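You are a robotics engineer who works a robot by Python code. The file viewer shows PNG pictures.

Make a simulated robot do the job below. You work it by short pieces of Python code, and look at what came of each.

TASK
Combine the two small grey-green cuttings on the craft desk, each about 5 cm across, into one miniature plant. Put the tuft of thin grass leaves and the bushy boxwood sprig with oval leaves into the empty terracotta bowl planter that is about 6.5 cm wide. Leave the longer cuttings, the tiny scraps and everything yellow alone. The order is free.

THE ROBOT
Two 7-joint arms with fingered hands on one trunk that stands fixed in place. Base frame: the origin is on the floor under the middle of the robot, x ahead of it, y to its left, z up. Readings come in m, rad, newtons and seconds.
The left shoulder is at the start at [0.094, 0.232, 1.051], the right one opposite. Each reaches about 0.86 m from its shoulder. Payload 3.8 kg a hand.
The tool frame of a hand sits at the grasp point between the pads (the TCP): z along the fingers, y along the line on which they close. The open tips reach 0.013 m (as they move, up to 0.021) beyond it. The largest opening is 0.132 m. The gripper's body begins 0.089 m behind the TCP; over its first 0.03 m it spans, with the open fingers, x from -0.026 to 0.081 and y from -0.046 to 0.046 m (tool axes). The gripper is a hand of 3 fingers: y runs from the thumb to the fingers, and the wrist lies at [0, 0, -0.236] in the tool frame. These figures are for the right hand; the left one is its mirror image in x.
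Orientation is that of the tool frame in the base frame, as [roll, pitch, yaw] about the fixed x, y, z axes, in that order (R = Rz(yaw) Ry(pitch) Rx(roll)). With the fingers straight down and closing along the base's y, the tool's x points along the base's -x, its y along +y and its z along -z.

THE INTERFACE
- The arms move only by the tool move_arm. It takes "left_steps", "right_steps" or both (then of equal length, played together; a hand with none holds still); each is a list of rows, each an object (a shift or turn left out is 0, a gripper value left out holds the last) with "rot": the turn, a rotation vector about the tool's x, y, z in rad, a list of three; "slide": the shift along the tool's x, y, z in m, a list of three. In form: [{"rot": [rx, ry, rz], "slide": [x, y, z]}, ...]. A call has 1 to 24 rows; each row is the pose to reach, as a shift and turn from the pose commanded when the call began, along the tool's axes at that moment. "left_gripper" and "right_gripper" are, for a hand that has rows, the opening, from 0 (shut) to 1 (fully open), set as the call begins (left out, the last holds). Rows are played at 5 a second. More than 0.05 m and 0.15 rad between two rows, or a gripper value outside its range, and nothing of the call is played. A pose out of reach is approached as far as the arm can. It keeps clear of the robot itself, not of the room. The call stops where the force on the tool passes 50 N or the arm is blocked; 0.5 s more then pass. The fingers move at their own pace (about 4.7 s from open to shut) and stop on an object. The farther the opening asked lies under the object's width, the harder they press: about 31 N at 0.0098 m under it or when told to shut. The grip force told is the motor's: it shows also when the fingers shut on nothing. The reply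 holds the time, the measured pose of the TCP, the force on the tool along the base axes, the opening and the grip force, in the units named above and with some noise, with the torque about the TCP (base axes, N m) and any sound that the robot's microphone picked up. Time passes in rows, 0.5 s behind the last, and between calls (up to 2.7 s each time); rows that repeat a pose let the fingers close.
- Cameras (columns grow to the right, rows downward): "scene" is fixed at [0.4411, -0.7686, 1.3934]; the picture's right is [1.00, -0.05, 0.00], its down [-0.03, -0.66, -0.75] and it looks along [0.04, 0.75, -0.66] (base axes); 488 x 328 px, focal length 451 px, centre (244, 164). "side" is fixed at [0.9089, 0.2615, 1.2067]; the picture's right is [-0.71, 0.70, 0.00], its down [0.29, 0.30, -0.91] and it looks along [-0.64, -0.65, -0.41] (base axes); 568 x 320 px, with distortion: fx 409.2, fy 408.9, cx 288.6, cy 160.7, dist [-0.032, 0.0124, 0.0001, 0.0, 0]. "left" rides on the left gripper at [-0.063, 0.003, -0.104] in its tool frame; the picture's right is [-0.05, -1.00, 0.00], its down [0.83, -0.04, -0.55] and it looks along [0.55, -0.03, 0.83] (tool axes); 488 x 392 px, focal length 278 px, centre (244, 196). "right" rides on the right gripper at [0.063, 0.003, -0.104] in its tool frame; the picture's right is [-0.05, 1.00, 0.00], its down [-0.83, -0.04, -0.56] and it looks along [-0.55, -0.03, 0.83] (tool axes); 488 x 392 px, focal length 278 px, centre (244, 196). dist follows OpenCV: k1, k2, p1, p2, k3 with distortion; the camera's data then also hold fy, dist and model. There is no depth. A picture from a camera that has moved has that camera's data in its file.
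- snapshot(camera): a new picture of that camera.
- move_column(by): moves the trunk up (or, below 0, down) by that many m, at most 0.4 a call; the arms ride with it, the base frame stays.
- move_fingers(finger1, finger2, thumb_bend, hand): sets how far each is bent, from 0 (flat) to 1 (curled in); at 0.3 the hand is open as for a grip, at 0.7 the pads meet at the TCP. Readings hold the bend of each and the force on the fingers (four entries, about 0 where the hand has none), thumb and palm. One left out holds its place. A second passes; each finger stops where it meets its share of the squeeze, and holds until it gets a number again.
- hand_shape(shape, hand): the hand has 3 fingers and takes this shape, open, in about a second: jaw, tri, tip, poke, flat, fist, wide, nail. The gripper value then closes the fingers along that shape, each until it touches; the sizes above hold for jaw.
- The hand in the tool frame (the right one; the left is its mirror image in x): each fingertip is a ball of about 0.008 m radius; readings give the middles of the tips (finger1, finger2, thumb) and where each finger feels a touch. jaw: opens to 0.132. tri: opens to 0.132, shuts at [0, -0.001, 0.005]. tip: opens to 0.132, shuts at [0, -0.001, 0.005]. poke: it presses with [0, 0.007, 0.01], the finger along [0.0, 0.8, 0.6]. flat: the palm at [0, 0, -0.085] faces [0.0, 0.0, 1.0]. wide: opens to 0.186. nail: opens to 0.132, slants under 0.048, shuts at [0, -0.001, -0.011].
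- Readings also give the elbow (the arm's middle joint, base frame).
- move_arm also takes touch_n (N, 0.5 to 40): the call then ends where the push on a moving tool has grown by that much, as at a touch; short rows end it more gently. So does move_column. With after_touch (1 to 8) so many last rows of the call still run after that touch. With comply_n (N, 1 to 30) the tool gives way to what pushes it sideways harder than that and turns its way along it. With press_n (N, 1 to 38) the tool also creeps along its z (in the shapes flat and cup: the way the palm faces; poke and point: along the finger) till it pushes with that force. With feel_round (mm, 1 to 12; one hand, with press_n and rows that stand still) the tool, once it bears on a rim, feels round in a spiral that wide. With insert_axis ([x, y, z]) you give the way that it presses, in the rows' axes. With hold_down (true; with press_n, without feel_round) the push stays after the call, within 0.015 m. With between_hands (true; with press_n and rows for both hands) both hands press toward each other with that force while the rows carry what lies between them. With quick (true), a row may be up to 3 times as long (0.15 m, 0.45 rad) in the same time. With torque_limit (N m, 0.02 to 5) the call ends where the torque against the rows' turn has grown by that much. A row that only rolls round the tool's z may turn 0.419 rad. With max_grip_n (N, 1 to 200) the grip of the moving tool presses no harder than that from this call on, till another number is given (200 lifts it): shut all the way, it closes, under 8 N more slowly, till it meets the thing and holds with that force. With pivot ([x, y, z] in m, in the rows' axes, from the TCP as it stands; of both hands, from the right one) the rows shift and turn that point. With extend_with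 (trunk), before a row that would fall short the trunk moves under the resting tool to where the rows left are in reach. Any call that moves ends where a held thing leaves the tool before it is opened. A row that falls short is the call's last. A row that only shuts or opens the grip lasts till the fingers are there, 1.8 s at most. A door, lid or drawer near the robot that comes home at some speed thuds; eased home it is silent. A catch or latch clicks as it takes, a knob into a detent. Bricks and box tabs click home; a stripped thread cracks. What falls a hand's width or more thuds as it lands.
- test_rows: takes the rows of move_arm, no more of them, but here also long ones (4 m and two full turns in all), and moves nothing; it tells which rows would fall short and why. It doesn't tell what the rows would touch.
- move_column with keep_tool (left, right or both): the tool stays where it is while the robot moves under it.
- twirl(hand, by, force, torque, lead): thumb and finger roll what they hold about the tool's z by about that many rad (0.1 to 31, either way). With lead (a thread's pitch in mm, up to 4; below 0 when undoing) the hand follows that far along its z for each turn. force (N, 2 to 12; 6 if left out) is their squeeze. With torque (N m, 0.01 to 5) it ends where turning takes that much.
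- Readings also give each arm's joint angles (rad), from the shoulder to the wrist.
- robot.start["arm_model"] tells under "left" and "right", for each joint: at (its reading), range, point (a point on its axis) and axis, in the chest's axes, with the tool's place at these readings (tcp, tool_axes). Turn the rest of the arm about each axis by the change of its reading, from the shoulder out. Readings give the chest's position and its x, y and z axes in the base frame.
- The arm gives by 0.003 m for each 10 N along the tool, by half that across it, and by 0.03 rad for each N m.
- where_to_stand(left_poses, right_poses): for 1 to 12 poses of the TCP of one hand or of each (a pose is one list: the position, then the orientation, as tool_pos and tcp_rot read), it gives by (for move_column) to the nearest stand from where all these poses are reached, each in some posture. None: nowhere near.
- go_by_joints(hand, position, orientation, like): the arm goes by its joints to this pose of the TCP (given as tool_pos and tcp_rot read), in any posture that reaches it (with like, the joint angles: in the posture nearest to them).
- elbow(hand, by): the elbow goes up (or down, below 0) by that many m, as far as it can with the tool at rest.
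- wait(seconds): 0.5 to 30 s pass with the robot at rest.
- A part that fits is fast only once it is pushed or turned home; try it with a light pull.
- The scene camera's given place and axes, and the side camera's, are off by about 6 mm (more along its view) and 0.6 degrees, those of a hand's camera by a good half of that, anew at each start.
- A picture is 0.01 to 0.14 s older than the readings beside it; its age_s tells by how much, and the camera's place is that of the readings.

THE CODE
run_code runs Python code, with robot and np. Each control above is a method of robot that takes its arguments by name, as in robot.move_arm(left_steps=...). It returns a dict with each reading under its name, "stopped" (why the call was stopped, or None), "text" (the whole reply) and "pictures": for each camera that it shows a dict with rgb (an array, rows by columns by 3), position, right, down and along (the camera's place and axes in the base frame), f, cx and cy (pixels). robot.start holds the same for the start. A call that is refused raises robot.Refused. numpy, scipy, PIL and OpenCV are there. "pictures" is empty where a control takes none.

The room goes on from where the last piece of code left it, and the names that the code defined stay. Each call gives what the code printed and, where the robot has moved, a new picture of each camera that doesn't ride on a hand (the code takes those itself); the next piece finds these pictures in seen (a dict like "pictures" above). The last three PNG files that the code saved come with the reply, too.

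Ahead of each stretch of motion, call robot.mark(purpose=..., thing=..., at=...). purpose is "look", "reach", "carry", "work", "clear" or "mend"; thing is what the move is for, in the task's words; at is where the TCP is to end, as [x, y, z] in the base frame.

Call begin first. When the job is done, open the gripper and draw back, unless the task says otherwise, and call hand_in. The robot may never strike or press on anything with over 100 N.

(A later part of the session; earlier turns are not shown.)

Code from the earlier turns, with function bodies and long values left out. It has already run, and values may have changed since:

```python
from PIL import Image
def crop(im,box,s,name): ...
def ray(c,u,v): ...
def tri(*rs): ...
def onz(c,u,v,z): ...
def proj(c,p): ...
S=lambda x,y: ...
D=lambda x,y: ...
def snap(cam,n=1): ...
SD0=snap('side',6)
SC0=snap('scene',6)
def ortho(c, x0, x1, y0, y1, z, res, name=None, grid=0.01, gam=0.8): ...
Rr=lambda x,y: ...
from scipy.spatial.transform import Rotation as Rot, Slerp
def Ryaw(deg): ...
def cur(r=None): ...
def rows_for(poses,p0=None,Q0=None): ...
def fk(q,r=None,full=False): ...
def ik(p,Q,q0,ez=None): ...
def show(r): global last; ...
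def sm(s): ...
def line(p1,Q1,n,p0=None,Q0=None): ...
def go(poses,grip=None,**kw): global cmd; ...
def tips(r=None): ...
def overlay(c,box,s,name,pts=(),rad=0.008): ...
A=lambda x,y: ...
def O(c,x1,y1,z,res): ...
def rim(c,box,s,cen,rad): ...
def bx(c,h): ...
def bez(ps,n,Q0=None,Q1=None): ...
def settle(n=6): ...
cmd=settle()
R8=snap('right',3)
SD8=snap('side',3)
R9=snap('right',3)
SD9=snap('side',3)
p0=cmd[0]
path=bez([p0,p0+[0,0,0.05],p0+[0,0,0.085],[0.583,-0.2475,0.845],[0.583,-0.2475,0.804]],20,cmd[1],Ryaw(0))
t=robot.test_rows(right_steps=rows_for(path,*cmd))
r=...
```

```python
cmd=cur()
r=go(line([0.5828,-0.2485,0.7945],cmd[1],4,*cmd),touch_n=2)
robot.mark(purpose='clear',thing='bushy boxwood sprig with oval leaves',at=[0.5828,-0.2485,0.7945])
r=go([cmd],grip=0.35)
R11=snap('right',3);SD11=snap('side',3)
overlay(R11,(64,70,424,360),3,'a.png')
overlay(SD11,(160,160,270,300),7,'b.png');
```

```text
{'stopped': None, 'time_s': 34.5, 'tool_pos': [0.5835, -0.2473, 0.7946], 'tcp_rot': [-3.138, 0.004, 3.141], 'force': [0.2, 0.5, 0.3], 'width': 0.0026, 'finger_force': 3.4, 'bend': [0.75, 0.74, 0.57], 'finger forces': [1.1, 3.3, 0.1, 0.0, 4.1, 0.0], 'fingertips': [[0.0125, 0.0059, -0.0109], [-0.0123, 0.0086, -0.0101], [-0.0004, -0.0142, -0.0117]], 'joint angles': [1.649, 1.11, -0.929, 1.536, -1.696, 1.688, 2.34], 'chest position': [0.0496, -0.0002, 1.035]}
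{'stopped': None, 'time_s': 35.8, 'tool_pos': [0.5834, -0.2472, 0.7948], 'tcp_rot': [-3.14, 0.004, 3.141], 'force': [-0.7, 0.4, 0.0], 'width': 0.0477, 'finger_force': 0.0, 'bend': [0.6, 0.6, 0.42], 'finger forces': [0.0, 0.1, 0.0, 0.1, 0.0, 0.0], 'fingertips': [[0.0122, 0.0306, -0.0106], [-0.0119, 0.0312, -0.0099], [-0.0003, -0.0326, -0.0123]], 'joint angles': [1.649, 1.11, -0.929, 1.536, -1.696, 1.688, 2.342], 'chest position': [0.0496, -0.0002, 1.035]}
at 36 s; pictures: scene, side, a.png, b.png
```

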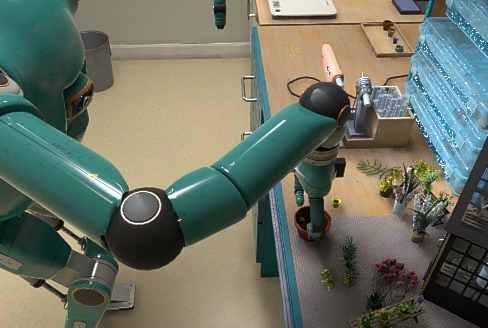

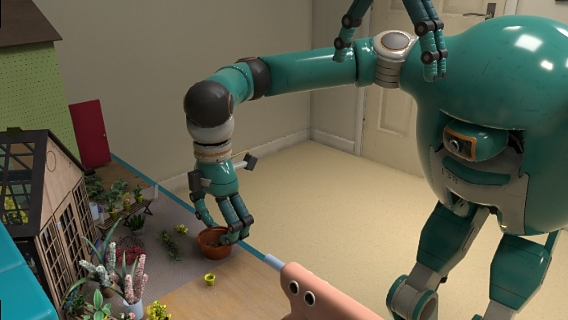

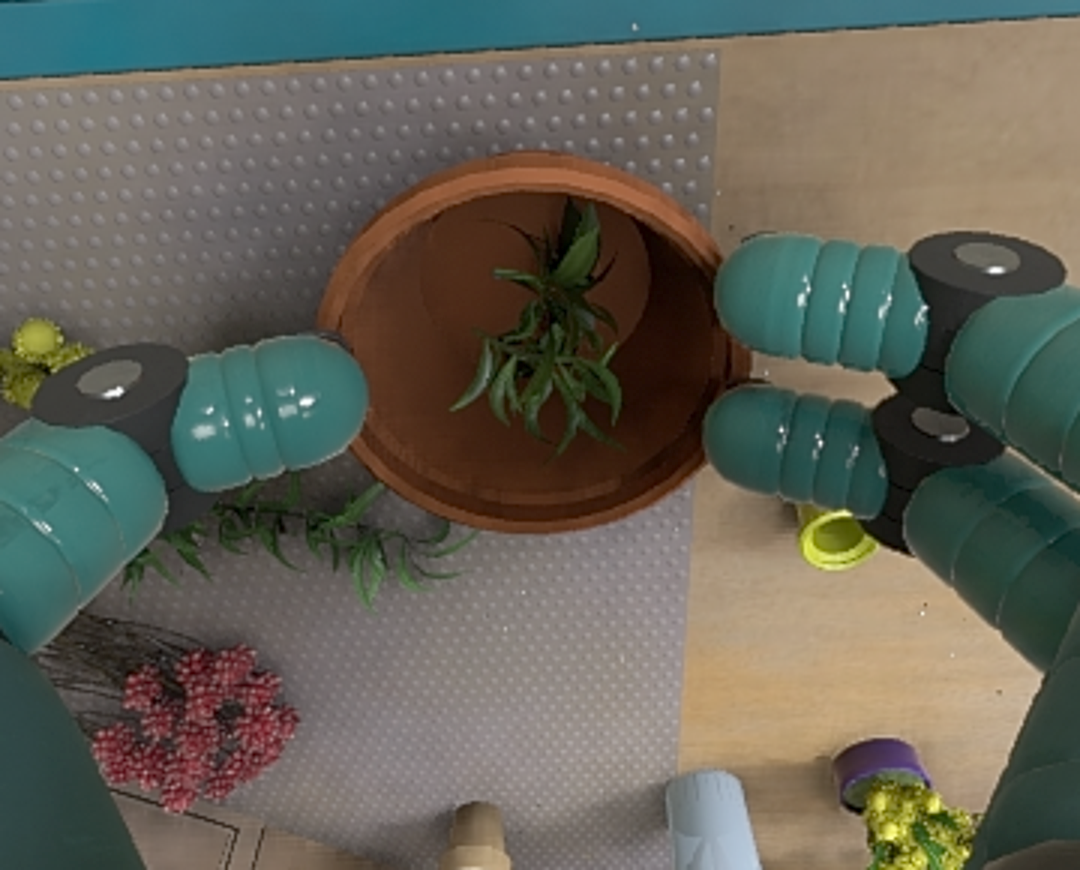

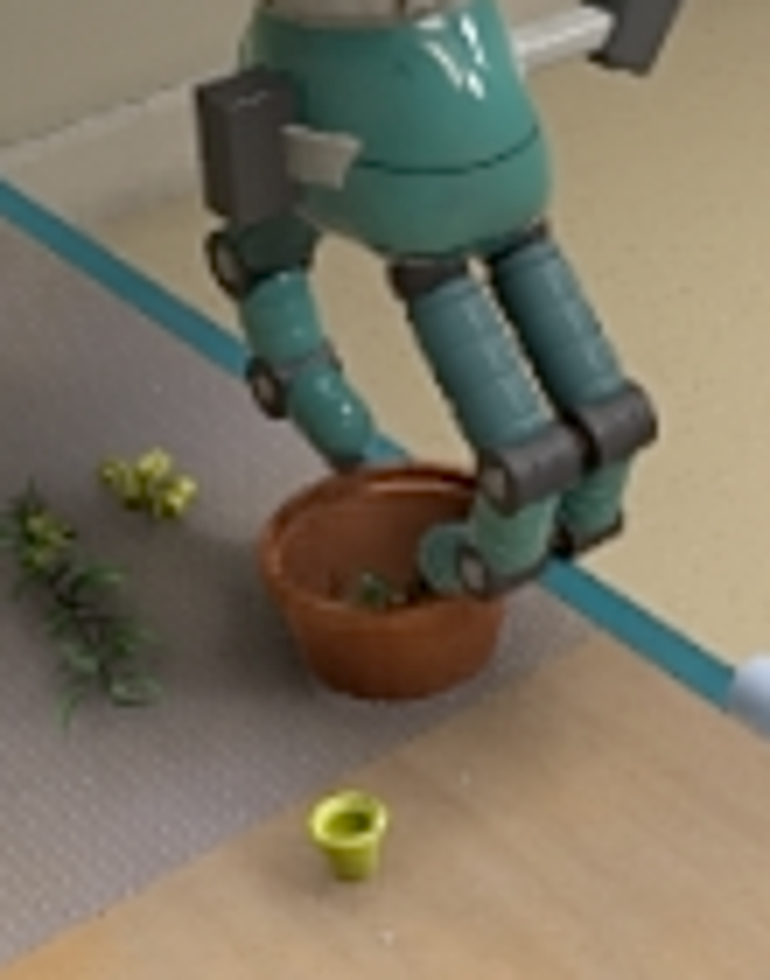

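```python
p0=cmd[0];Q=cmd[1];pe=np.array([0.47,-0.33,0.91])
up=[(p0+[0,0,d],Q) for d in (0.004,0.014,0.028,0.04)]
back=bez([up[-1][0],up[-1][0]+[0,0,0.045],pe],13,Q,Q)
t=robot.test_rows(right_steps=rows_for(up+back,*cmd));print(t['text'])
if 'every row is in reach' in t['text']:
    robot.mark(purpose='clear',thing='terracotta bowl planter',at=[float(a) for a in pe])
    r=go(up); r=go(back,grip=1)
    R12=snap('right',4);SD12=snap('side',4);SC12=snap('scene',4)
    overlay(R12,(0,0,488,392),3,'a.png')
    Image.fromarray(np.hstack([overlay(c,(275,140,445,328),4,None) for c in (SC0,SC12)])).save('b.png')
    Image.fromarray(np.hstack([overlay(c,(100,170,290,320),4,None) for c in (SD0,SD12)])).save('c.png')
```

```text
every row is in reach
right fingertips at the last pose, as now bent (base frame): [[0.459, -0.299, 0.922], [0.483, -0.299, 0.921], [0.471, -0.363, 0.923]]
{'stopped': None, 'time_s': 37.0, 'tool_pos': [0.5827, -0.2489, 0.8351], 'tcp_rot': [-3.14, 0.004, 3.141], 'force': [-1.0, -0.8, -0.3], 'width': 0.0476, 'finger_force': 0.1, 'bend': [0.59, 0.6, 0.42], 'finger forces': [0.0, 0.0, 0.0, 0.0, 0.0, 0.1], 'fingertips': [[0.0122, 0.0306, -0.0106], [-0.0119, 0.0312, -0.0099], [-0.0002, -0.0326, -0.0123]], 'joint angles': [1.712, 1.124, -0.904, 1.529, -1.655, 1.763, 2.342], 'chest position': [0.0496, -0.0002, 1.035]}
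{'stopped': None, 'time_s': 40.0, 'tool_pos': [0.4711, -0.3322, 0.91], 'tcp_rot': [-3.14, 0.004, 3.141], 'force': [0.0, 0.6, -0.3], 'width': 0.1307, 'finger_force': 0.0, 'bend': [0.3, 0.3, 0.3], 'finger forces': [0.1, 0.0, 0.0, 0.0, 0.0, 0.1], 'fingertips': [[0.0117, 0.074, 0.005], [-0.0118, 0.0736, 0.0056], [0.0, -0.0752, 0.0043]], 'joint angles': [1.667, 1.595, -0.813, 1.923, -1.358, 1.763, 2.365], 'chest position': [0.0497, -0.0002, 1.0347]}
at 40 s; pictures: scene, side, a.png, b.png, c.png
```

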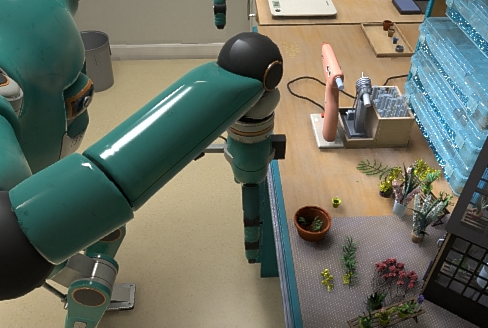

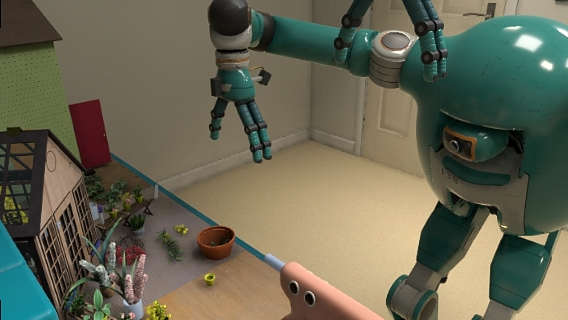

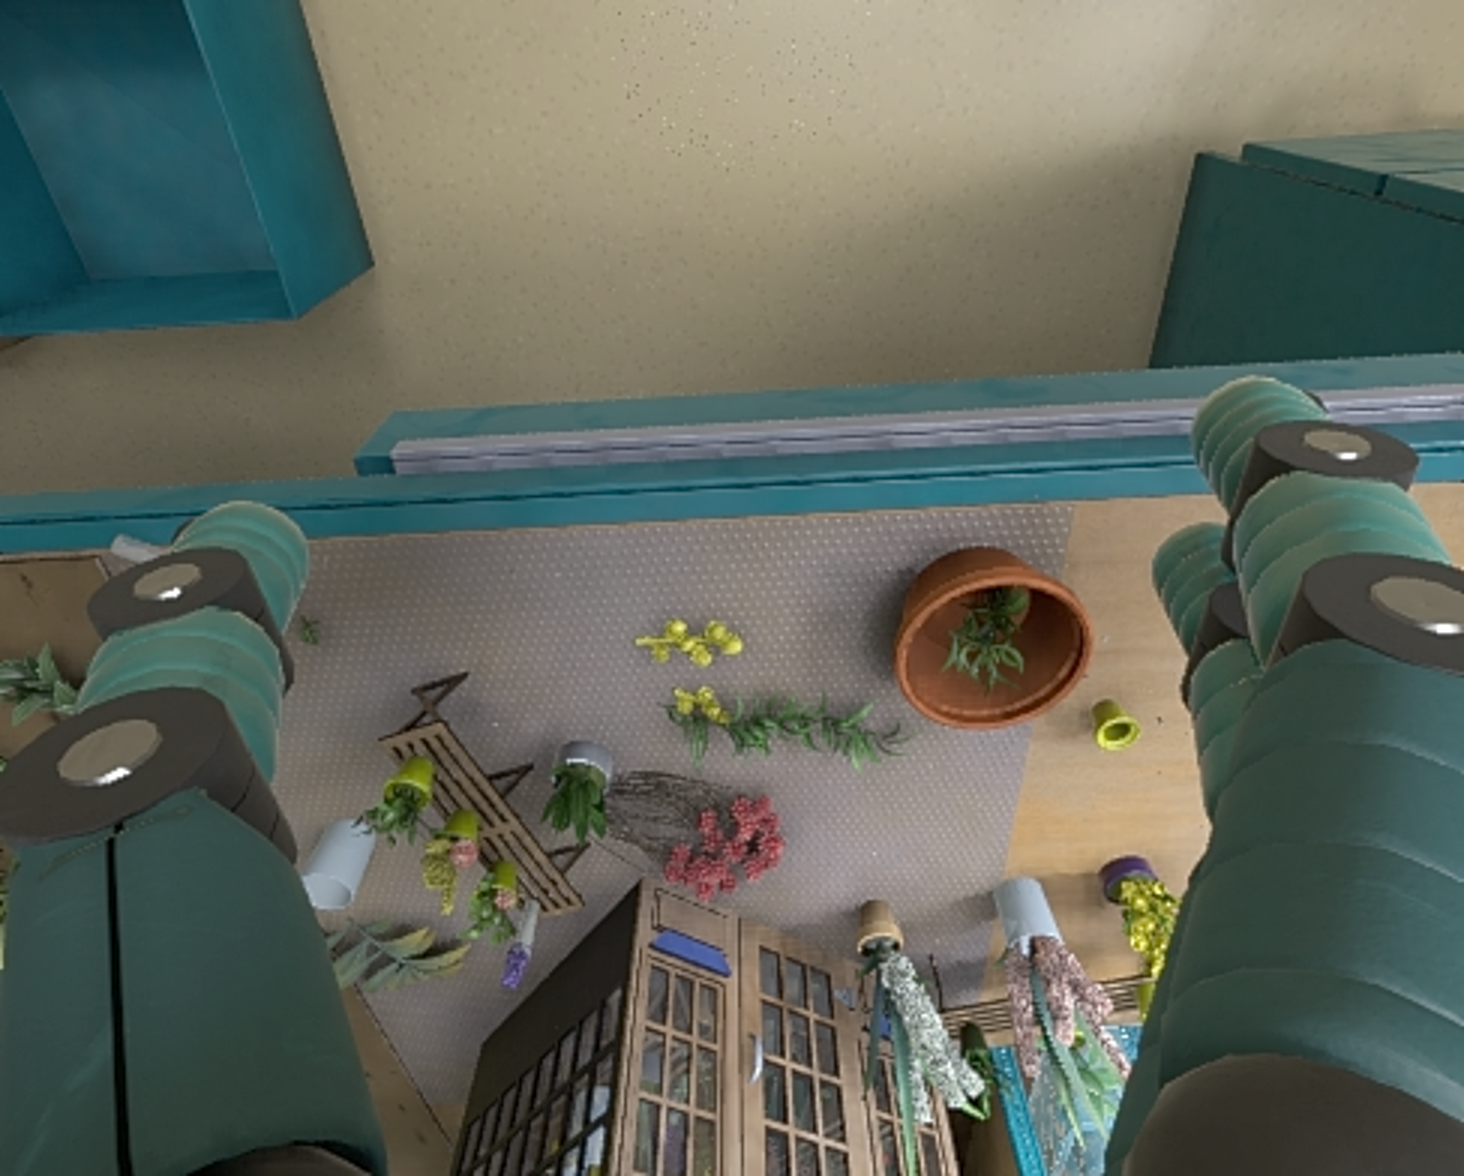

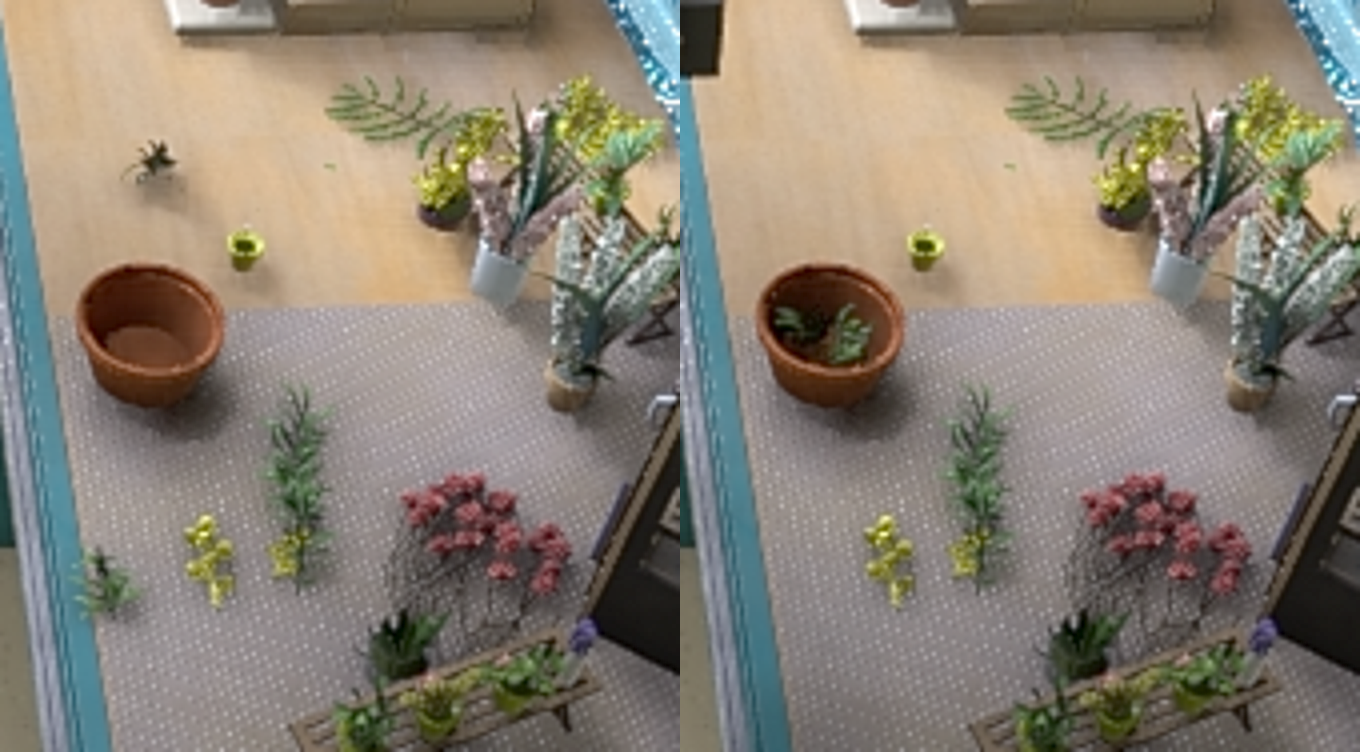

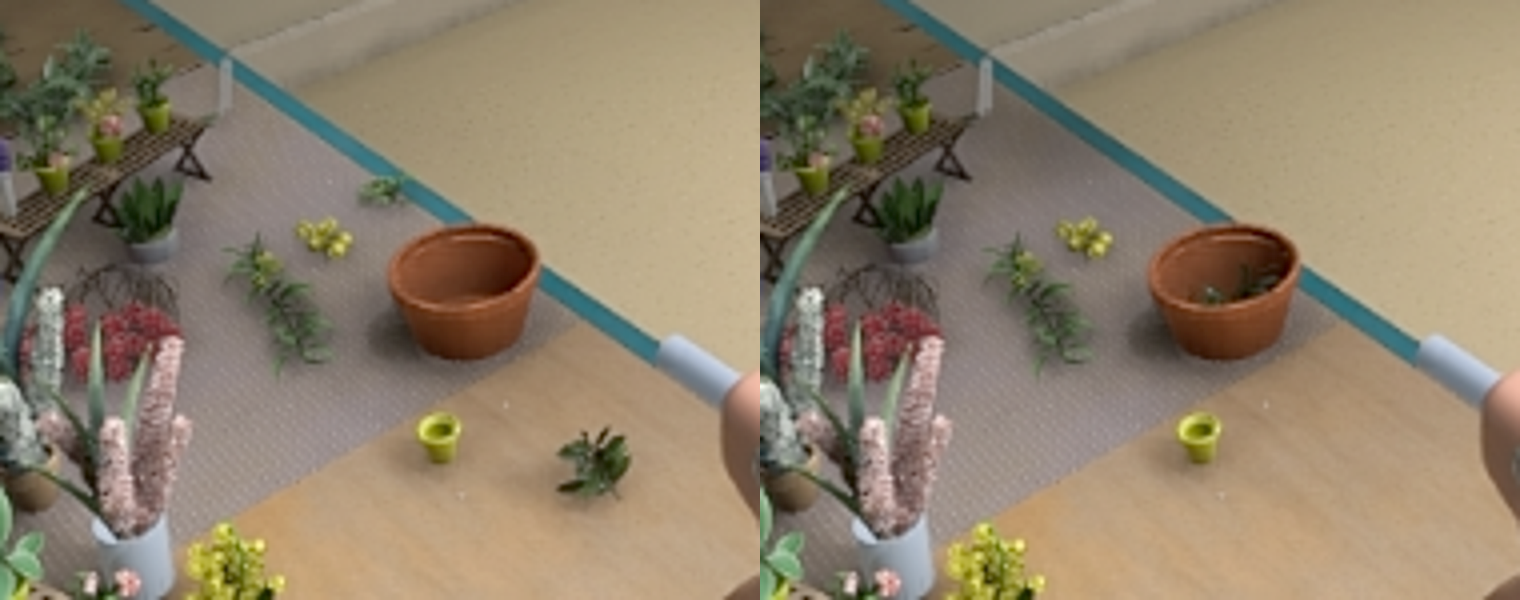

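Request:
hand_in()

```text
Handed in.
```

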